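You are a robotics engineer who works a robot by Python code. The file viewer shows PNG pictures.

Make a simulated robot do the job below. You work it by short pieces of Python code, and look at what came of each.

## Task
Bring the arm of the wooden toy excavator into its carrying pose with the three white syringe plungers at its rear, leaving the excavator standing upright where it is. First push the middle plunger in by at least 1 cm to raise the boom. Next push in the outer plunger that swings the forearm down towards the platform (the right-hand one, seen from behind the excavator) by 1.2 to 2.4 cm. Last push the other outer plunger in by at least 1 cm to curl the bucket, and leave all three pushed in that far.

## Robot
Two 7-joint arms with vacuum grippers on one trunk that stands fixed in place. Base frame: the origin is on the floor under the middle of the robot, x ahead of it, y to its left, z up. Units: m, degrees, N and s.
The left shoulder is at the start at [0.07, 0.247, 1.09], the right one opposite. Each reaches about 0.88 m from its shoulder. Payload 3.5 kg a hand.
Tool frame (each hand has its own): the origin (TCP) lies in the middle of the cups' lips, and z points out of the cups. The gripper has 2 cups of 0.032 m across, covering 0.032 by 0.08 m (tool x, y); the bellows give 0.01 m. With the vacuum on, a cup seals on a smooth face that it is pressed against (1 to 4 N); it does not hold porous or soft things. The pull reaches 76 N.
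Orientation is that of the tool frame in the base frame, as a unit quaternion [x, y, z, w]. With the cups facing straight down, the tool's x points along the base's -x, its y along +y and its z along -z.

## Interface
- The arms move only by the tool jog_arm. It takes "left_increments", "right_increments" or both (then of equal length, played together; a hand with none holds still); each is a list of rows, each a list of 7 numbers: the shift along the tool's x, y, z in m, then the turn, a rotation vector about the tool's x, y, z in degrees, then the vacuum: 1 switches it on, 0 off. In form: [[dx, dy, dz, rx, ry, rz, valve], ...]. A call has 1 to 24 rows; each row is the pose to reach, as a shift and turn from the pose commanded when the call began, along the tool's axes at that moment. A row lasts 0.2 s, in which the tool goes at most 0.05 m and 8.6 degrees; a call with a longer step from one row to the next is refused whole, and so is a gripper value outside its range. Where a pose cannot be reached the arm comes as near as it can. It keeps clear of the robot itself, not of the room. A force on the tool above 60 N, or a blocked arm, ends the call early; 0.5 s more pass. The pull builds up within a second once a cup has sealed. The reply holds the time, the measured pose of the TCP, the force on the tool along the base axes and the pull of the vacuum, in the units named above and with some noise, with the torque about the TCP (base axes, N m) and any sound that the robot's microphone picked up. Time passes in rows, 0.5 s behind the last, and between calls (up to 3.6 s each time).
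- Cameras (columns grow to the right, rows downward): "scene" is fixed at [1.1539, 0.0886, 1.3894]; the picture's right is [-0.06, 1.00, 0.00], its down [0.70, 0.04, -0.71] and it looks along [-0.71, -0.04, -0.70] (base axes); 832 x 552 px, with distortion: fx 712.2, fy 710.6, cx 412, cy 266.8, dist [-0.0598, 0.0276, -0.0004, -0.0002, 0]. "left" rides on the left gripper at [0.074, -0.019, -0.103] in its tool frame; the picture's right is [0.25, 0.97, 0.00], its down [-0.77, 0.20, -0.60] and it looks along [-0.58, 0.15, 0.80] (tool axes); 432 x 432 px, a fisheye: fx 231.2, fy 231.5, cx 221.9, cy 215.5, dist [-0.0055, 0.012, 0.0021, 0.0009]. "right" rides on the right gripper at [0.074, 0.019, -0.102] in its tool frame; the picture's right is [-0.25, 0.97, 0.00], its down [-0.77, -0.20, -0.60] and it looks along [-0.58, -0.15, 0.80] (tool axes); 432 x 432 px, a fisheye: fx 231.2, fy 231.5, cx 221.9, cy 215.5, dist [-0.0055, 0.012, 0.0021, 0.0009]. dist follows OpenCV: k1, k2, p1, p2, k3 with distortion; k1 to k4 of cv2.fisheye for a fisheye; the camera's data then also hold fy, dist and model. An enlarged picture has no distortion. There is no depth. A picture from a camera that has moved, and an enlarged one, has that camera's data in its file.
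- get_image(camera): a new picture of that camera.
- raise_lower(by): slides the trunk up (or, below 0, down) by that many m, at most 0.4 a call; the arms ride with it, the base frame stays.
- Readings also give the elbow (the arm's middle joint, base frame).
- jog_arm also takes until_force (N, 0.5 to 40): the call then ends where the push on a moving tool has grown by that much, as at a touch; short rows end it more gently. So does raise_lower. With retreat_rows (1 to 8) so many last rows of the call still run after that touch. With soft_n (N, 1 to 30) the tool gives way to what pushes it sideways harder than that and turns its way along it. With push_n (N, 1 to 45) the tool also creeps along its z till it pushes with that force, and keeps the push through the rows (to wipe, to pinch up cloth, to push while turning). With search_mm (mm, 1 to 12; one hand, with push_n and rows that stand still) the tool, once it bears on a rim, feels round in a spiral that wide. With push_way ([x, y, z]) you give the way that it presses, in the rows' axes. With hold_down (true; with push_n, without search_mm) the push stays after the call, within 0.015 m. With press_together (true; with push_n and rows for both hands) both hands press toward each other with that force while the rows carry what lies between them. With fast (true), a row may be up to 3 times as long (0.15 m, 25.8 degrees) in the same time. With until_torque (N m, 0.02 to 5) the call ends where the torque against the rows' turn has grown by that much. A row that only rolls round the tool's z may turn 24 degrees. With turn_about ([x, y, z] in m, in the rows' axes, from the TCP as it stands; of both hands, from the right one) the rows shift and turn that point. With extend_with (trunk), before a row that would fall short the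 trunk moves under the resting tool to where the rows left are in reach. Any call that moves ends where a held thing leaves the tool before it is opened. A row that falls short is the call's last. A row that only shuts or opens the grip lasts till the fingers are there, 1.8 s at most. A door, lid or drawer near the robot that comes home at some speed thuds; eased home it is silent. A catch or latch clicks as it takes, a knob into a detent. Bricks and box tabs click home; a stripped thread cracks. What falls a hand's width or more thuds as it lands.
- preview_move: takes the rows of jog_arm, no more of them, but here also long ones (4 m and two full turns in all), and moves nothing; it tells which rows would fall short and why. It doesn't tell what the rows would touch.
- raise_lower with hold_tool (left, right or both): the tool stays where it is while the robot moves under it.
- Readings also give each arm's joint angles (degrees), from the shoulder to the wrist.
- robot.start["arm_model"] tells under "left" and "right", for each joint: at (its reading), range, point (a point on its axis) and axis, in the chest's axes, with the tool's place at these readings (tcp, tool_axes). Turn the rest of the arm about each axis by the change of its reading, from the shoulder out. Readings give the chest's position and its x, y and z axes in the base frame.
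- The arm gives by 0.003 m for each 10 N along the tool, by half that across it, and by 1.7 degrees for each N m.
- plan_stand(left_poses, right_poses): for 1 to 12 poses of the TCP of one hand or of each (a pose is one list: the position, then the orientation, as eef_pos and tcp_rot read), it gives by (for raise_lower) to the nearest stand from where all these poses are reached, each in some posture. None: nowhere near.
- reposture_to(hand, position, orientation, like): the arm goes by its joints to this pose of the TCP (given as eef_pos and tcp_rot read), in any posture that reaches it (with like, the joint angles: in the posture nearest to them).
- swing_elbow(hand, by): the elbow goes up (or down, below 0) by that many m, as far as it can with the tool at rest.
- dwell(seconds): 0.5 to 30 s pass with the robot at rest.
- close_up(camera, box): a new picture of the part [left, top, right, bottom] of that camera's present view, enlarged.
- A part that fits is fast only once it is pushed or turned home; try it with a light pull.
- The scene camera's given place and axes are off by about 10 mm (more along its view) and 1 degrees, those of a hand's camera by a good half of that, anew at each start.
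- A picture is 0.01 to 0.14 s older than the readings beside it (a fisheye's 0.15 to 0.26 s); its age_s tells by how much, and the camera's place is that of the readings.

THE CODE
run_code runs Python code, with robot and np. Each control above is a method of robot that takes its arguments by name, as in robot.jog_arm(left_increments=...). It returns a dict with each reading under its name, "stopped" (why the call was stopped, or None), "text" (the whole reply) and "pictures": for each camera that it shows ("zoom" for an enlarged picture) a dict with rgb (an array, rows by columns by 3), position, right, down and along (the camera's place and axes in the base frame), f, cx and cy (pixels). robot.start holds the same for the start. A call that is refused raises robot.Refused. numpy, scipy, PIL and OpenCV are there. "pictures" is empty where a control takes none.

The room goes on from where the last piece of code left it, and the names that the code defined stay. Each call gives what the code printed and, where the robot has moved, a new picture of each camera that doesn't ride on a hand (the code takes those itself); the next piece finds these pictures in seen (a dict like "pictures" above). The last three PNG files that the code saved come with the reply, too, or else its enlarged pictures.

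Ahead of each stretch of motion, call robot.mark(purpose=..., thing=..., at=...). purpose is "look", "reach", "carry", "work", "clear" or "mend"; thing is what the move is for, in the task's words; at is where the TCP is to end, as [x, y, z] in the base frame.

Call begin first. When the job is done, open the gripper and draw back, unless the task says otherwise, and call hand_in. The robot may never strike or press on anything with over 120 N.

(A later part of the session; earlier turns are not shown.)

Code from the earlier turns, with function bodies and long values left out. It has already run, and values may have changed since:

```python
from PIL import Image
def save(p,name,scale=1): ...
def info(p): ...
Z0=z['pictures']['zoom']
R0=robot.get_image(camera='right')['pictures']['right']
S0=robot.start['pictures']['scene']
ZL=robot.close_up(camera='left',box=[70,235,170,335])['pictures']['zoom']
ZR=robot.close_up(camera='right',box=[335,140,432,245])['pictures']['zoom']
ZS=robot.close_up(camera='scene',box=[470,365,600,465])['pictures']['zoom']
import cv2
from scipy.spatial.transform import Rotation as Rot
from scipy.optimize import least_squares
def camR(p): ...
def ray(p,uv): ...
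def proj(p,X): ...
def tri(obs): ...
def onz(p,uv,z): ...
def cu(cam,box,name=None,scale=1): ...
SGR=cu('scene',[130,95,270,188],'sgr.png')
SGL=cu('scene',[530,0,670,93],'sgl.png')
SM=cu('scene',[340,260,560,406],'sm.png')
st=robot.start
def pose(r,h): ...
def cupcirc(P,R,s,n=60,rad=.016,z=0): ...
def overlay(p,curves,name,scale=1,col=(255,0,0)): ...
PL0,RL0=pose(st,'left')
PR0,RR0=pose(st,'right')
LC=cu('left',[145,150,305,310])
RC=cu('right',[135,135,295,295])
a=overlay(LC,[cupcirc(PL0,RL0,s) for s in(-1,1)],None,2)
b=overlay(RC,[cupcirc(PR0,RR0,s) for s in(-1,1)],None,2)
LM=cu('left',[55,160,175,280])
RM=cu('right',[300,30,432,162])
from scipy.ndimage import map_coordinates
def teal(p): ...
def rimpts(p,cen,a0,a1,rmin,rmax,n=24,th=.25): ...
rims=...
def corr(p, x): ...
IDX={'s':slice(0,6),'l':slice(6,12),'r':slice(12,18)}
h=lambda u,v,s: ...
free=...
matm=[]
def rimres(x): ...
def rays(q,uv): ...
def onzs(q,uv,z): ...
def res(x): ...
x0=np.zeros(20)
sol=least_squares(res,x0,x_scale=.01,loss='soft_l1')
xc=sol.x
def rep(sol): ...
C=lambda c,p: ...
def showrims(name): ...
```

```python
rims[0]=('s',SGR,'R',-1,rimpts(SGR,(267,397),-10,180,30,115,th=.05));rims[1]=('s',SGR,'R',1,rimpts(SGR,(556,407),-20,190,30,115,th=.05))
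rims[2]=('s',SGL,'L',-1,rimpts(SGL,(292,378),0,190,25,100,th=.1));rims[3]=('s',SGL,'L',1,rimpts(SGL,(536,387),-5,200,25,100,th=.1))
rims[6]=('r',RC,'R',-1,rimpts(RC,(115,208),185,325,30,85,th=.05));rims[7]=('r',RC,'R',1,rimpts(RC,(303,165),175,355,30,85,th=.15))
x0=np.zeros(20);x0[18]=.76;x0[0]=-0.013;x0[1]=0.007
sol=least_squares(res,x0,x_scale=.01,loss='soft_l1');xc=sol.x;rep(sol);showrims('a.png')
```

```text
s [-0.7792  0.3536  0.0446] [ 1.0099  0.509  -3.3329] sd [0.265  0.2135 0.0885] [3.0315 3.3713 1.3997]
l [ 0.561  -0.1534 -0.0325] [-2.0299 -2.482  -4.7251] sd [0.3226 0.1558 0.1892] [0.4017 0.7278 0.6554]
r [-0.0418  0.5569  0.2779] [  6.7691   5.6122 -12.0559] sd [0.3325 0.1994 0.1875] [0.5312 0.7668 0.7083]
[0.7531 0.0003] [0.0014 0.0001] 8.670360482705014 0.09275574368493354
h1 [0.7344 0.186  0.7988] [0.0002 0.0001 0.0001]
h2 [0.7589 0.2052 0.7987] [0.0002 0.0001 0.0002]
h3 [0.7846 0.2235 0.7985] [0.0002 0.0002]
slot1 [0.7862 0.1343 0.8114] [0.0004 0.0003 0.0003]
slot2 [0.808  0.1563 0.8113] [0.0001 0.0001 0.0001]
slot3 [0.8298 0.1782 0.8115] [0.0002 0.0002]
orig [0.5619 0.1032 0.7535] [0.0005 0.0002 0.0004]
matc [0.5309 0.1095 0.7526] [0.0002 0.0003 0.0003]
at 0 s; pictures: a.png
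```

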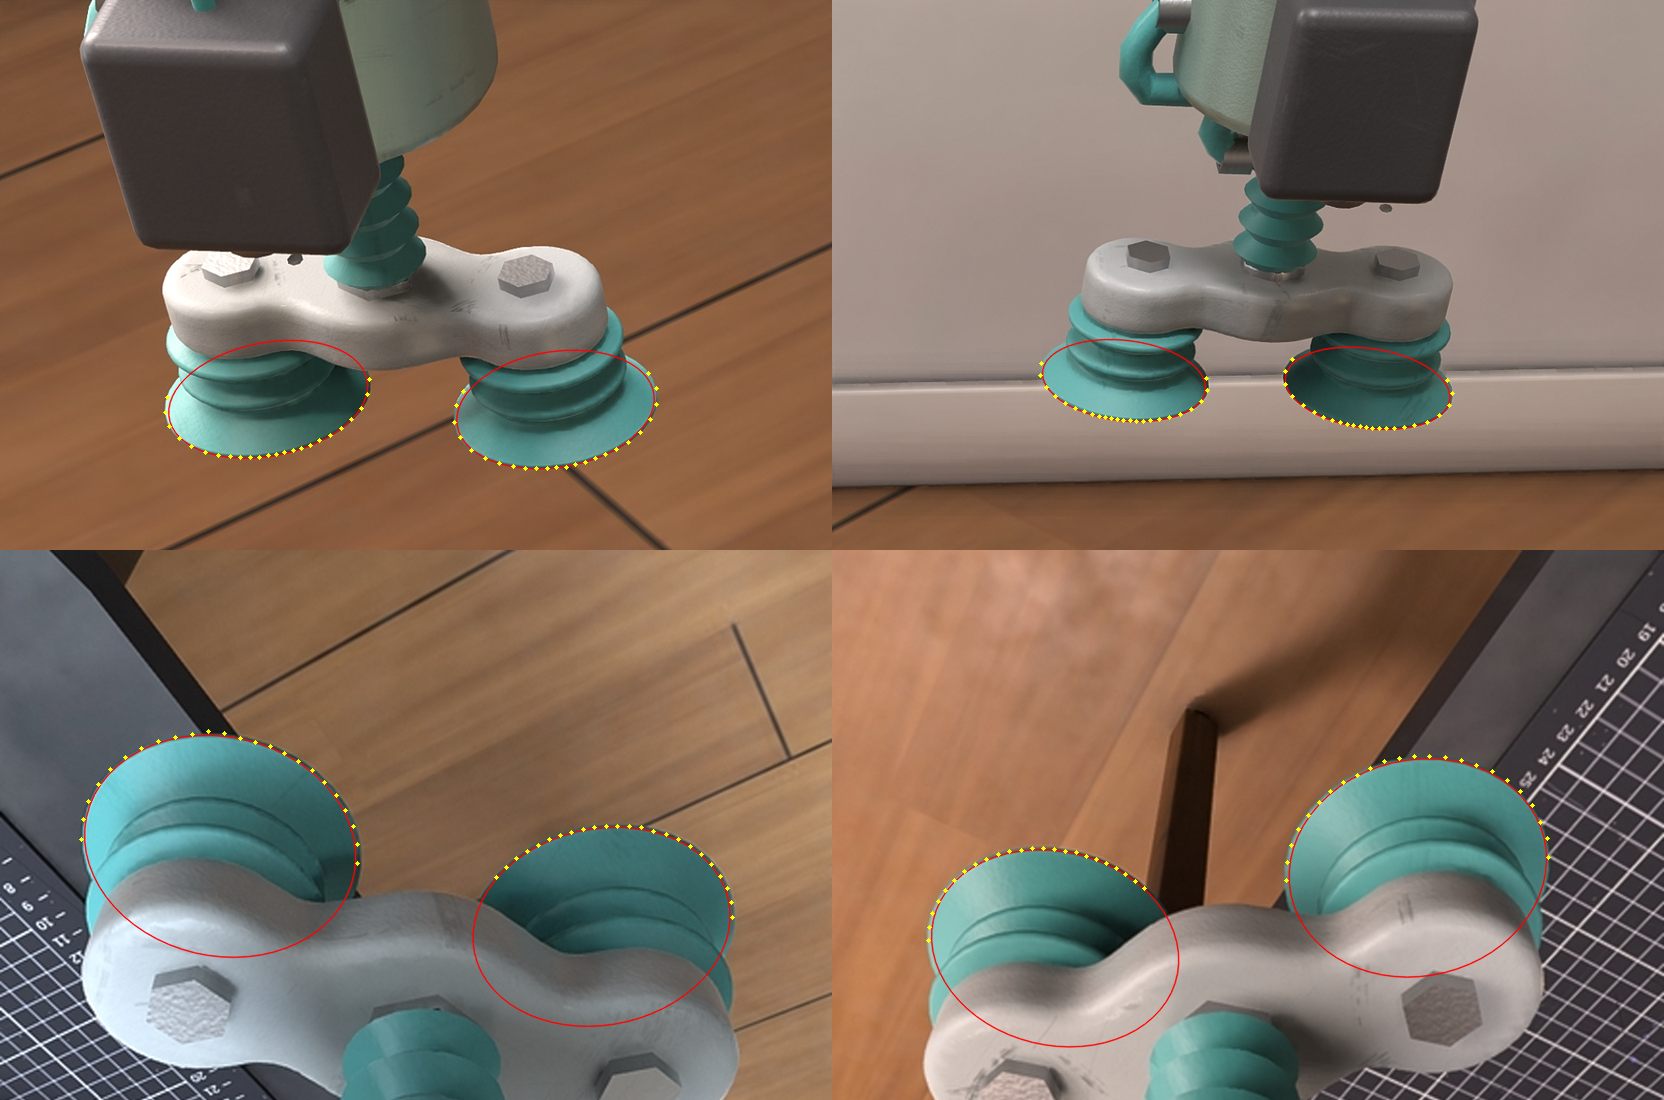

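```python
def rect(p,z,x0=.45,x1=1.15,y0=-.3,y1=.5,s=.0005):
    xs=np.arange(x0,x1,s);ys=np.arange(y0,y1,s);Y,X=np.meshgrid(ys,xs)
    W=np.c_[X.ravel(),Y.ravel(),np.full(X.size,z)]
    uv=proj(p,W).reshape(X.shape+(2,)).astype(np.float32)
    return cv2.remap(np.asarray(p['rgb']).astype('uint8'),uv[...,0],uv[...,1],cv2.INTER_CUBIC),xs,ys
Ss=[cu('scene',b) for b in([340,260,560,406],[160,380,420,552],[540,380,800,552],[300,330,520,476])]
Ls=[cu('left',b) for b in([75,165,155,245],[30,205,110,285],[120,215,200,295])]
Rs=[cu('right',b) for b in([320,45,410,135],[265,110,355,200],[240,190,330,280],[350,100,430,180])]
def match(c1,p1,c2,p2):
    q1,q2=C(c1,p1),C(c2,p2);z=xc[18]
    A,xs,ys=rect(q1,z);B,_,_=rect(q2,z)
    a=A.astype(np.float32).mean(2);b=B.astype(np.float32).mean(2);U1=[];U2=[]
    w=24;m=8
    for i in range(w+m,len(xs)-w-m,40):
        for j in range(w+m,len(ys)-w-m,40):
            t=a[i-w:i+w+1,j-w:j+w+1];s=b[i-w-m:i+w+m+1,j-w-m:j+w+m+1]
            if t.min()<5 or s.min()<5 or t.std()<12 or np.median(t)>130: continue
            r=cv2.matchTemplate(cv2.GaussianBlur(s,(0,0),1),cv2.GaussianBlur(t,(0,0),1),cv2.TM_CCOEFF_NORMED);k,l=np.unravel_index(r.argmax(),r.shape)
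            if r.max()<.85 or k in(0,2*m) or l in(0,2*m): continue
            dk=.5*(r[k-1,l]-r[k+1,l])/(r[k-1,l]-2*r[k,l]+r[k+1,l]);dl=.5*(r[k,l-1]-r[k,l+1])/(r[k,l-1]-2*r[k,l]+r[k,l+1])
            U1.append(proj(q1,[xs[i],ys[j],z])[0]);U2.append(proj(q2,[xs[i]+(k+dk-m)*.0005,ys[j]+(l+dl-m)*.0005,z])[0])
    return np.array(U1),np.array(U2)
matm=[]
for p1 in Ss:
    for c2,ps in(('l',Ls),('r',Rs)):
        for p2 in ps:
            u1,u2=match('s',p1,c2,p2)
            if len(u1): matm.append(('s',p1,u1,c2,p2,u2))
print([len(m[2]) for m in matm])
sol=least_squares(res,xc,x_scale=.01,loss='soft_l1');xc=sol.x;rep(sol)
Image.fromarray(np.hstack([rect(C('s',S0),xc[18],s=.001)[0],rect(C('r',R0),xc[18],s=.001)[0]])).save('a.png')
```

```text
[51, 25, 11, 54, 12, 35, 3, 69, 24, 18, 9, 3, 18, 28, 43, 8, 19, 35, 3, 18]
s [-0.7632  0.4147 -0.0058] [ 0.3912  0.7617 -2.8489] sd [0.0363 0.0685 0.023 ] [0.9848 0.5378 0.5011]
l [ 0.5441 -0.0572  0.1141] [-2.3146 -2.4341 -5.5828] sd [0.0313 0.0313 0.0312] [0.1672 0.1872 0.3431]
r [-0.113   0.6814  0.237 ] [  6.2263   5.1716 -11.6113] sd [0.0419 0.0404 0.0255] [0.1699 0.2081 0.2443]
[0.7531 0.0004] [0.0002 0.0001] 31.46262610515489 0.2901105099613494
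h1 [0.7342 0.1861 0.7988] [0.0003 0.0003 0.0001]
h2 [0.7587 0.2053 0.7988] [0.0003 0.0002 0.0002]
h3 [0.7843 0.2237 0.7984] [0.0001 0.0001]
slot1 [0.7859 0.1344 0.8114] [0.0003 0.0004 0.0002]
slot2 [0.8077 0.1564 0.8113] [0.0001 0.0001 0.0001]
slot3 [0.8295 0.1784 0.8115] [0.0003 0.0003]
orig [0.5617 0.1033 0.7531] [0.0002 0.0002 0.0003]
matc [0.5307 0.1096 0.7522] [0.0005 0.0003 0.0005]
at 0 s; pictures: a.png
```

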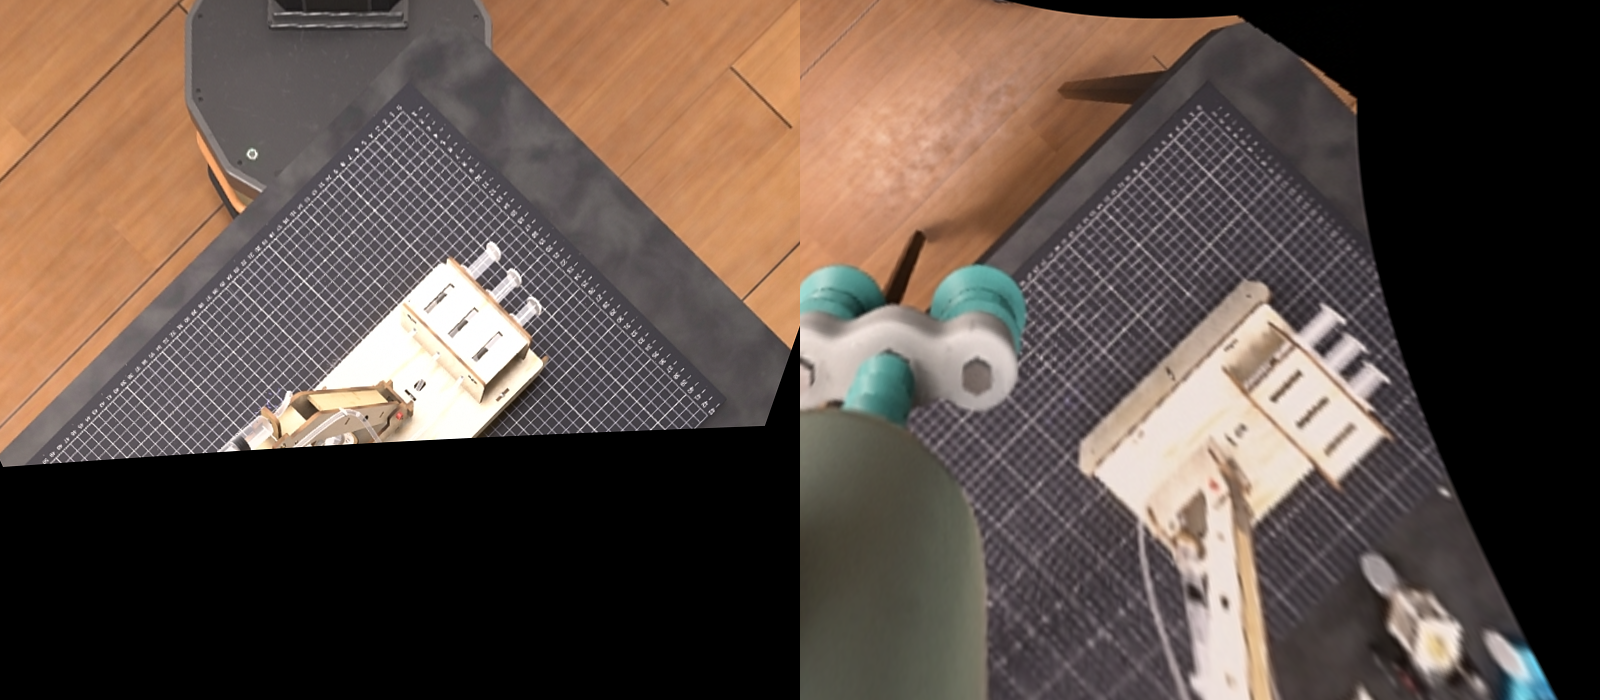

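```python
G=cu('scene',[40,0,320,186],'g.png')
s1,s3=[tri([(C(c,p),uv) for c,p,uv in free[k]])[0] for k in('slot1','slot3')]
H={k:tri([(C(c,p),uv) for c,p,uv in free[k]])[0] for k in('h1','h2','h3')}
lat=s3-s1;lat[2]=0;lat/=np.linalg.norm(lat);fw=np.array([lat[1],-lat[0],0]);up=np.array([0,0,1.])
print(lat,fw)
O=H['h2'].copy()
T=lambda X:np.array([(X-O)@fw,(X-O)@lat,X[2]])
for k in H: print(k,T(H[k]))
def toyrect(p,z,a0=-.04,a1=.12,b0=-.08,b1=.08,s=.0002):
    A,B=np.meshgrid(np.arange(a0,a1,s),np.arange(b1,b0,-s))
    W=O+A.reshape(-1,1)*fw+B.reshape(-1,1)*lat;W[:,2]=z
    uv=proj(p,W).reshape(A.shape+(2,)).astype(np.float32)
    im=cv2.remap(np.asarray(p['rgb']).astype('uint8'),uv[...,0],uv[...,1],cv2.INTER_CUBIC)
    for a in np.arange(a0,a1,.01):
        u=int(round((a-a0)/s));cv2.line(im,(u,0),(u,12),(255,0,0),1);cv2.putText(im,'%d'%round(a*1e3),(u-8,26),0,.4,(255,60,60),1)
    return im
BOX=[430,345,630,520]
SB0=cu('scene',BOX)
Image.fromarray(np.hstack([toyrect(C('s',SB0),.7987),toyrect(C('s',SB0),.8114)])).save('a.png')
RB=np.array([-lat,-up,fw]).T;qB=Rot.from_matrix(RB).as_quat();print(np.linalg.det(RB),qB)
def tcp(k,d): X=H[k]+fw*d;X[2]=.7987+.024;return X
print(robot.plan_stand(left_poses=[list(tcp(k,d))+list(qB) for k in H for d in(-.03,.03)])['text'])
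def rowsto(P0,R0_,poses,v=0):
    return [list(map(float,np.r_[R0_.T@(P-P0),Rot.from_matrix(R0_.T@R).as_rotvec(degrees=True),v])) for P,R in poses]
def bez(Ps,t):
    Ps=[np.array(p,float) for p in Ps]
    while len(Ps)>1: Ps=[a*(1-t)+b*t for a,b in zip(Ps[:-1],Ps[1:])]
    return Ps[0]
sm=lambda t:(lambda u:u*u*(3-2*u))(np.clip(t,0,1))
rv=Rot.from_matrix(RL0.T@RB).as_rotvec()
N=22;Pg=tcp('h2',-.03)
path=[(bez([PL0,[.55,.30,.97],Pg-fw*.08+up*.02,Pg],sm(i/N)),RL0@Rot.from_rotvec(rv*sm(i/(N-2))).as_matrix()) for i in range(1,N+1)]
rows=rowsto(PL0,RL0,path)
print(robot.preview_move(left_increments=rows))
```

```text
[0.7038 0.7104 0.    ] [ 0.7104 -0.7038  0.    ]
h1 [-0.0039 -0.0309  0.7988]
h2 [0.     0.     0.7988]
h3 [0.0052 0.0312 0.7984]
1.0 [-0.2721  0.6526 -0.6526  0.2721]
by: -0.2
{'stopped': None, 'text': 'every row is in reach', 'every row is in reach': '', 'pictures': {}}
at 0 s; pictures: scene, g.png, a.png
```

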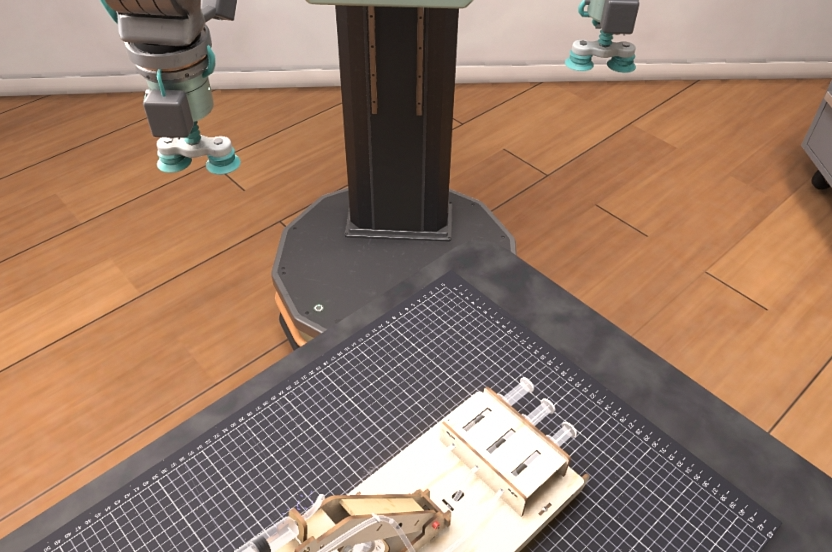

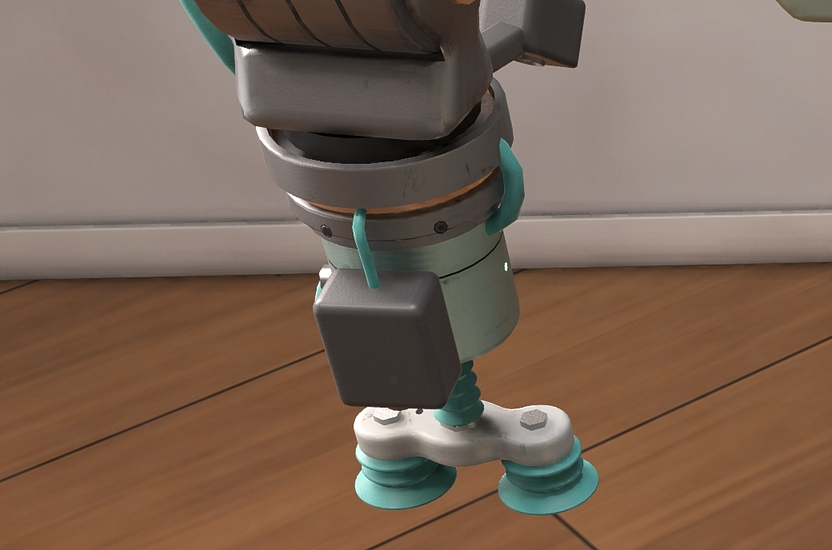

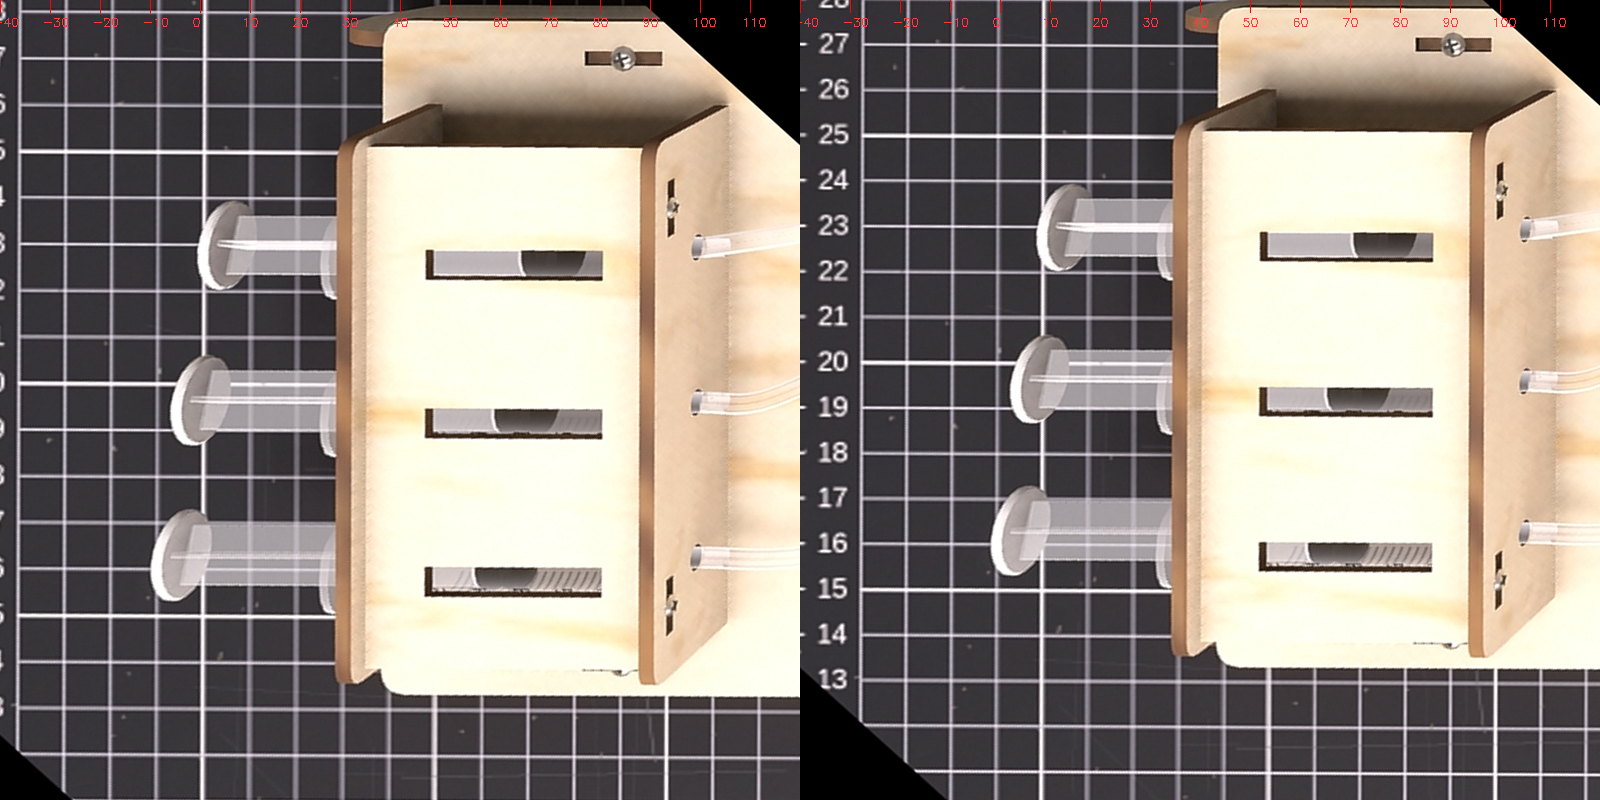

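```python
AM=st['arm_model']['left']
def fk(q,chest=np.array([.0005,.0001,1.0893])):
    R=np.eye(3);t=np.zeros(3);pts=[]
    for i in range(7):
        p=np.array(AM['point'][i]);a=np.array(AM['axis'][i]);a=a/np.linalg.norm(a)
        pts.append(R@p+t+chest)
        Ri=Rot.from_rotvec(a*np.radians(q[i]-AM['at'][i])).as_matrix()
        t=t+R@(p-Ri@p);R=R@Ri
    return R@np.array(AM['tcp'])+t+chest,R@np.array(AM['tool_axes']).T,np.array(pts)
rg=np.array(AM['range'])
def ik(P,R,q0,dz=0):
    ch=np.array([.0005,.0001,1.0893+dz])
    def f(q):
        p,r,_=fk(q,ch);return np.r_[(p-P)*1000,Rot.from_matrix(r.T@R).as_rotvec(degrees=True)*3,(q-q0)*.01]
    s=least_squares(f,np.clip(q0,rg[:,0]+3.1,rg[:,1]-3.1),bounds=(rg[:,0]+3,rg[:,1]-3));return s.x,np.linalg.norm(s.fun[:6]),fk(s.x,ch)[2]
for dz in(0,-.1,-.2):
    q=np.array(AM['at'])
    for P,R in path: q,e,pp=ik(P,R,q,dz)
    print(dz,q.round(0),round(e,2),pp[3],pp[4],pp[5])
    for k in('h2','h1','h3'):
        q,e,pp=ik(tcp(k,.026),RB,q,dz);print('  ',k,q.round(0),round(e,2),pp[3],pp[5])
seq=[path[5],path[10],path[15],path[-1]]+[(tcp(k,d),RB) for k,d in(('h2',.026),('h2',-.015),('h1',-.01),('h1',.028),('h1',-.005),('h3',-.012),('h3',.024))]
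print(robot.preview_move(left_increments=rowsto(PL0,RL0,seq))['text'])
for k in H: print(k,[robot.plan_stand(left_poses=[list(tcp(k,d))+list(qB)])['text'] for d in(-.03,0,.025)])
```

```text
0 [ 79.  34.  41.  59. -56.  -7.  17.] 0.0 [0.3679 0.4302 1.0096] [0.5414 0.4081 0.8201] [0.6024 0.3601 0.8227]
   h2 [ 76.  26.  46.  46. -52.  -9.  21.] 0.0 [0.385  0.3845 0.9864] [0.6422 0.3207 0.8227]
   h1 [ 79.  28.  43.  58. -52.  -3.  16.] 0.0 [0.3845 0.3979 1.0055] [0.6177 0.3015 0.8227]
   h3 [ 69.  23.  59.  30. -48. -22.  22.] 0.01 [0.3815 0.36   0.9519] [0.6678 0.3392 0.8228]
-0.1 [102.  29.  14.  71. -64.   8.  28.] 0.0 [0.3856 0.4142 1.0228] [0.554  0.4207 0.8275] [0.6024 0.3601 0.8227]
   h2 [ 97.  24.  19.  60. -59.   7.  34.] 0.0 [0.4028 0.3804 1.0022] [0.6422 0.3207 0.8227]
   h1 [101.  24.  17.  70. -59.  12.  29.] 0.0 [0.4012 0.3811 1.0217] [0.6177 0.3015 0.8227]
   h3 [ 92.  23.  22.  48. -58.   2.  40.] 0.0 [0.4041 0.3768 0.9731] [0.6678 0.3392 0.8227]
-0.2 [117.  23.  -1.  77. -67.  13.  39.] 0.0 [0.3769 0.3856 1.0132] [0.5586 0.4232 0.8341] [0.6024 0.3601 0.8227]
   h2 [113.  18.   4.  67. -62.  14.  45.] 0.0 [0.3952 0.3573 0.9934] [0.6422 0.3207 0.8227]
   h1 [117.  17.   3.  77. -62.  18.  41.] 0.0 [0.3897 0.3518 1.0141] [0.6177 0.3015 0.8227]
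   h3 [108.  19.   6.  56. -61.   9.  51.] 0.0 [0.4011 0.3622 0.9656] [0.6678 0.3392 0.8227]
every row is in reach
h1 ['by: -0.1', 'by: -0.1', 'by: -0.2']
h2 ['by: -0.2', 'by: -0.2', 'by: -0.2']
h3 ['by: -0.2', 'by: -0.2', 'by: -0.2']
at 0 s; pictures: scene
```

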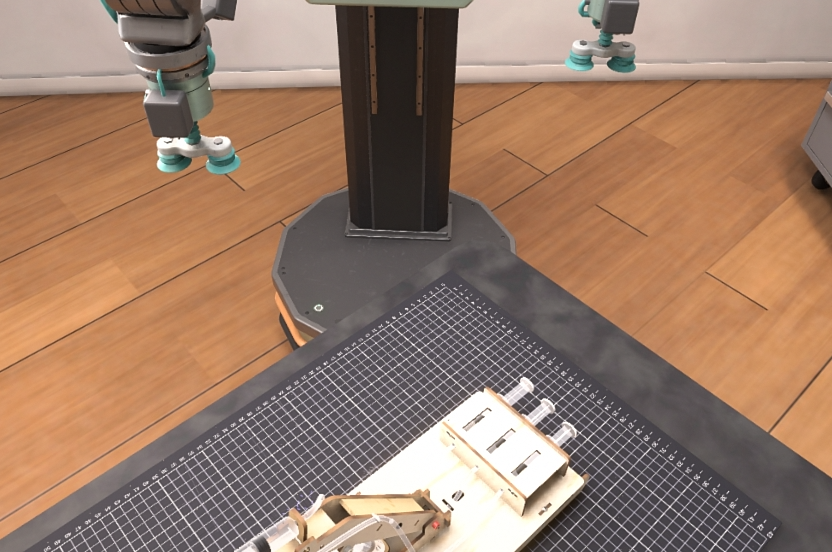

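```python
ARM_L0=cu('left',[35,250,165,380]); ARM_R0=cu('right',[260,210,420,370])
Pg=tcp('h2',-.022)
path=[(bez([PL0,[.55,.30,.97],Pg-fw*.08+up*.02,Pg],sm(i/N)),RL0@Rot.from_rotvec(rv*sm(i/(N-2))).as_matrix()) for i in range(1,N+1)]
robot.mark(purpose='reach',thing='middle plunger',at=[float(v) for v in Pg])
r=robot.jog_arm(left_increments=rowsto(PL0,RL0,path));print(r['text'])
Pc,Rc=Pg.copy(),RB.copy()
def state(r):
    P,R=pose(r,'left');cup=P+R[:,1]*.024;F=np.array(r['left_ft_force'])
    print('cup',T(cup)*1e3,'rot err',Rot.from_matrix(RB.T@R).as_rotvec(degrees=True).round(2),'F fw,lat,z',round(F@fw,2),round(F@lat,2),F[2],'stopped',r['stopped'])
state(r)
def views(r):
    global SB,LV,LF
    P,R=pose(r,'left');circ=[cupcirc(P,R,s) for s in(-1,1)]
    a=np.linspace(0,2*np.pi,40)[:,None];hd=[H[k]-fw*.001+.009*(np.cos(a)*lat+np.sin(a)*up) for k in H]
    SB=cu('scene',BOX);LV=cu('left',[170,100,340,270]);LF=robot.get_image(camera='left')['pictures']['left']
    Image.fromarray(np.hstack([overlay(C('l',LV),circ+hd,None,2),overlay(LF,[],None,2)])).save('a.png')
    overlay(C('s',SB),circ+hd,'b.png',1.5)
    Image.fromarray(np.hstack([toyrect(C('s',SB0),.7987),toyrect(C('s',SB),.7987)])).save('c.png')
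views(r)
```

```text
clock: 4.6
left_eef_pos: [0.7428, 0.2214, 0.8227]
left_tcp_rot: [-0.271, 0.655, -0.652, 0.269]
left_ft_force: [0.1, 0.1, -0.2]
left_ft_torque: [-0.01, -0.01, 0.0]
left_pull: 0.0
left_joint angles: [78.8, 33.2, 42.0, 57.6, -54.9, -7.5, 17.1]
left_elbow: [0.3701, 0.4257, 1.0066]
right_eef_pos: [0.6185, -0.1427, 0.9744]
right_tcp_rot: [0.0, 1.0, 0.0, 0.0]
right_ft_force: [-0.1, -0.3, -0.2]
right_ft_torque: [0.0, -0.05, -0.01]
right_pull: 0.0
right_joint angles: [134.8, -0.5, 22.3, 80.4, 26.3, -53.6, -5.3]
right_elbow: [0.3441, -0.2328, 1.322]
left joints allow a turn about the tool's z of: [360.0, -220.0]
trunk travel left (down, up): [-0.586, 0.254]
chest position: [0.0005, 0.0001, 1.0893]
chest axes: [[1.0, 0.0, -0.0002], [0.0, 1.0, 0.0001], [0.0002, -0.0001, 1.0]]
cup [-22.78     0.2609 798.7003] rot err [-0.29  0.37 -0.06] F fw,lat,z 0.0 0.14 -0.2 stopped None
at 5 s; pictures: scene, a.png, b.png, c.png
```

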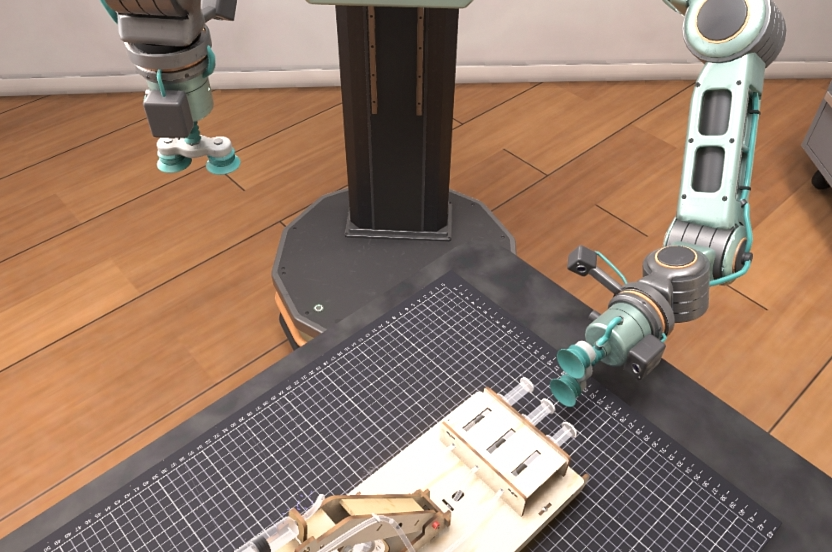

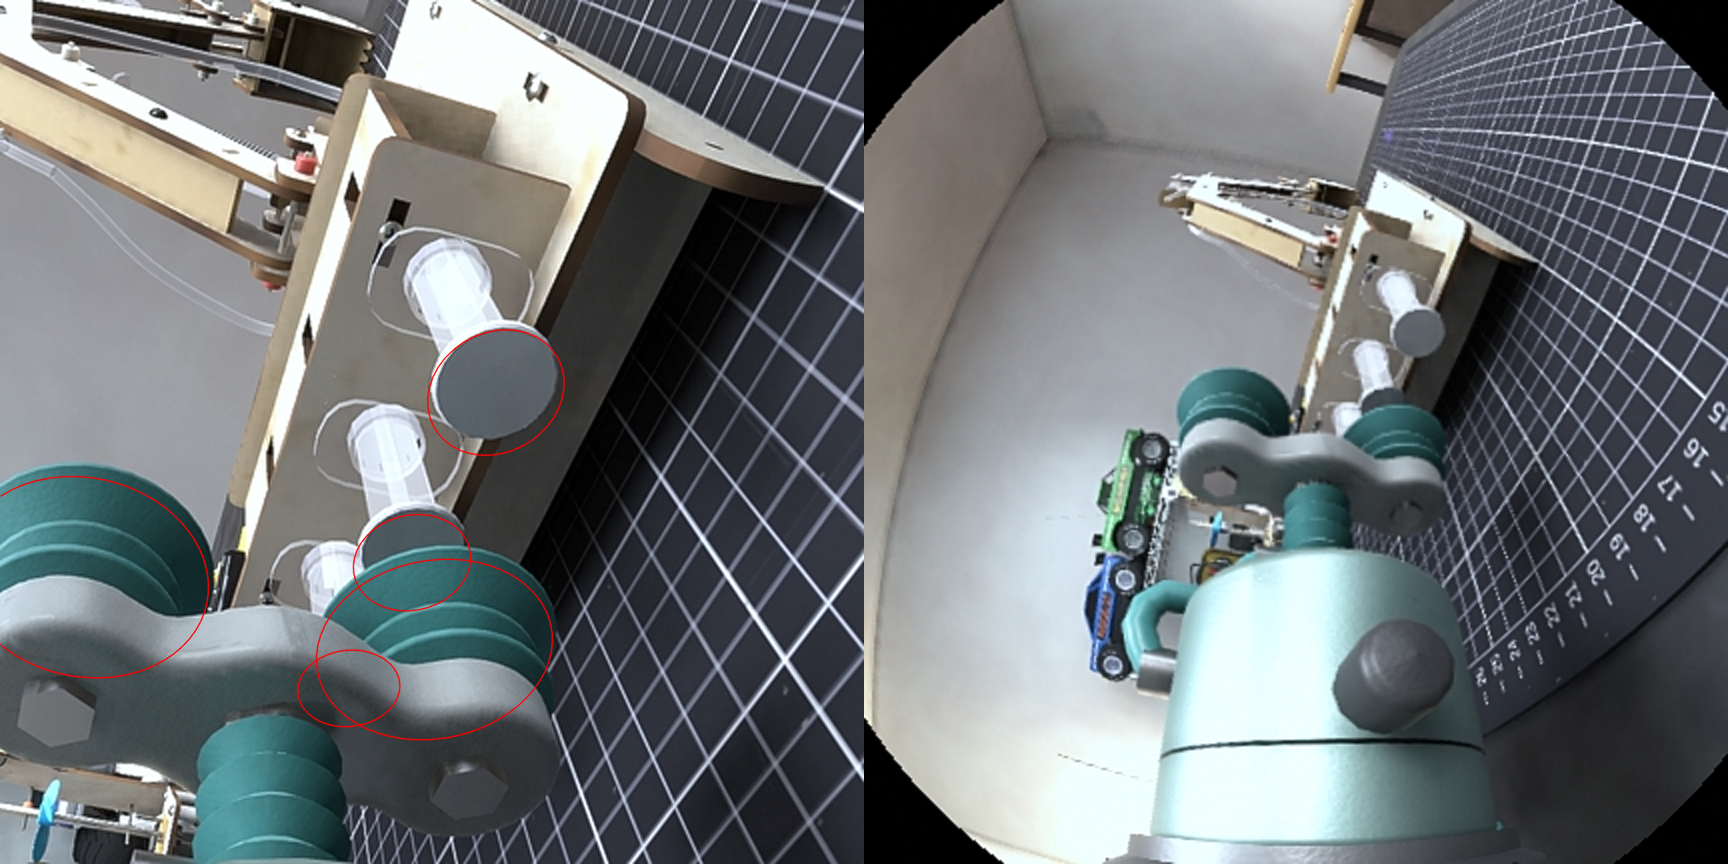

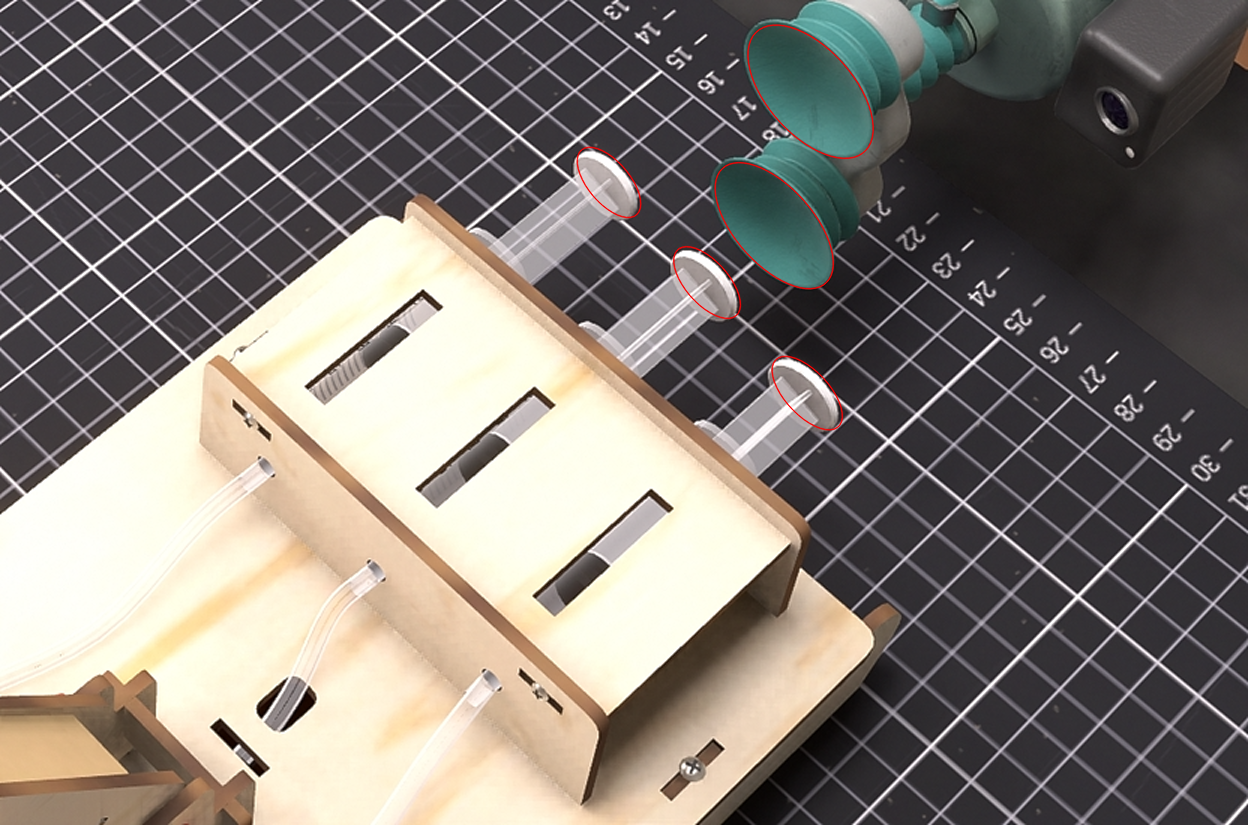

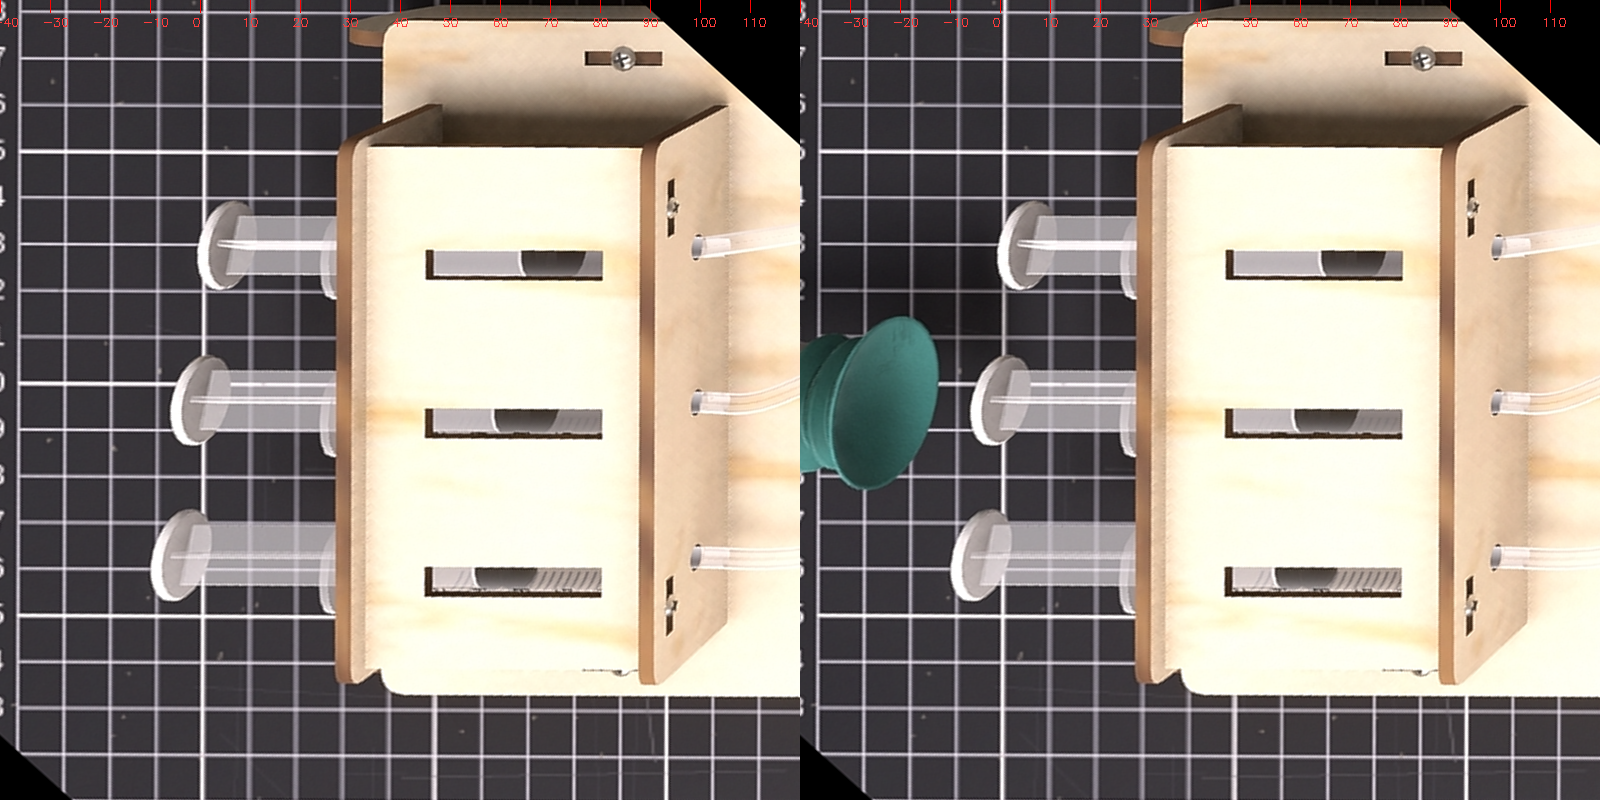

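```python
def go(Ps,**kw):
    global Pc
    r=robot.jog_arm(left_increments=rowsto(Pc,RB,[(P,RB) for P in Ps]),**kw)
    Pc=Ps[-1].copy() if r['stopped'] is None else pose(r,'left')[0]
    state(r);return r
robot.mark(purpose='work',thing='middle plunger',at=[float(v) for v in tcp('h2',.015)])
ds=[-19,-15,-11,-7.5,-4.5,-2.5,-1,0,1,2,3,4,5,6,7]
r=go([tcp('h2',d/1e3) for d in ds],until_force=10);print(r['text'])
views(r)
def shift(A,B,box,rng=(-10,160),vr=25):
    x0,y0,x1,y1=box;t=A[y0:y1,x0:x1].astype(np.float32);s=B[y0-vr:y1+vr,x0+rng[0]:x1+rng[1]].astype(np.float32)
    m=cv2.matchTemplate(s,t,cv2.TM_CCOEFF_NORMED);k,l=np.unravel_index(m.argmax(),m.shape);return round((l+rng[0])*.2,1),round(-(k-vr)*.2,1),round(float(m.max()),2)
def measure():
    A=toyrect(C('s',SB0),.7987);B=toyrect(C('s',SB),.7987)
    print('toy',shift(A,B,(630,170,700,250),(-20,90)),shift(A,B,(630,570,700,650),(-20,90)))
    print('pistons L,M,R',shift(A,B,(505,254,535,272),vr=3),shift(A,B,(480,412,510,430),vr=3),shift(A,B,(460,571,490,589),vr=3))
    print('heads L,M,R',shift(A,B,(210,222,250,272)),shift(A,B,(183,376,223,426)),shift(A,B,(163,530,203,580)))
measure()
```

```text
cup [  5.4447  -0.1951 797.6002] rot err [-0.26  0.09  0.02] F fw,lat,z -0.99 0.29 -0.1 stopped None
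clock: 7.8
left_eef_pos: [0.7625, 0.2012, 0.8216]
left_tcp_rot: [-0.272, 0.654, -0.651, 0.271]
left_ft_force: [-0.5, 0.9, -0.1]
left_ft_torque: [0.02, -0.04, -0.02]
left_pull: 0.1
left_joint angles: [77.2, 29.3, 44.0, 51.7, -53.1, -8.1, 19.4]
left_elbow: [0.38, 0.4034, 0.9981]
right_eef_pos: [0.6184, -0.1425, 0.9744]
right_tcp_rot: [0.0, 1.0, 0.0, 0.0]
right_ft_force: [-1.0, 0.5, -0.4]
right_ft_torque: [0.01, -0.02, 0.0]
right_pull: 0.0
right_joint angles: [134.8, -0.5, 22.3, 80.4, 26.3, -53.6, -5.3]
right_elbow: [0.3441, -0.2328, 1.322]
left joints allow a turn about the tool's z of: [360.0, -220.0]
trunk travel left (down, up): [-0.586, 0.254]
chest position: [0.0005, 0.0002, 1.0893]
chest axes: [[1.0, 0.0, -0.0002], [0.0, 1.0, -0.0001], [0.0002, 0.0001, 1.0]]
toy (np.float64(0.0), np.float64(0.0), 1.0) (np.float64(0.0), np.float64(0.0), 1.0)
pistons L,M,R (np.float64(0.0), np.float64(0.0), 1.0) (np.float64(0.0), np.float64(0.0), 1.0) (np.float64(0.0), np.float64(0.0), 1.0)
heads L,M,R (np.float64(0.0), np.float64(0.0), 1.0) (np.float64(0.2), np.float64(0.0), 0.73) (np.float64(0.0), np.float64(0.0), 0.96)
at 8 s; pictures: scene, a.png, b.png, c.png
```

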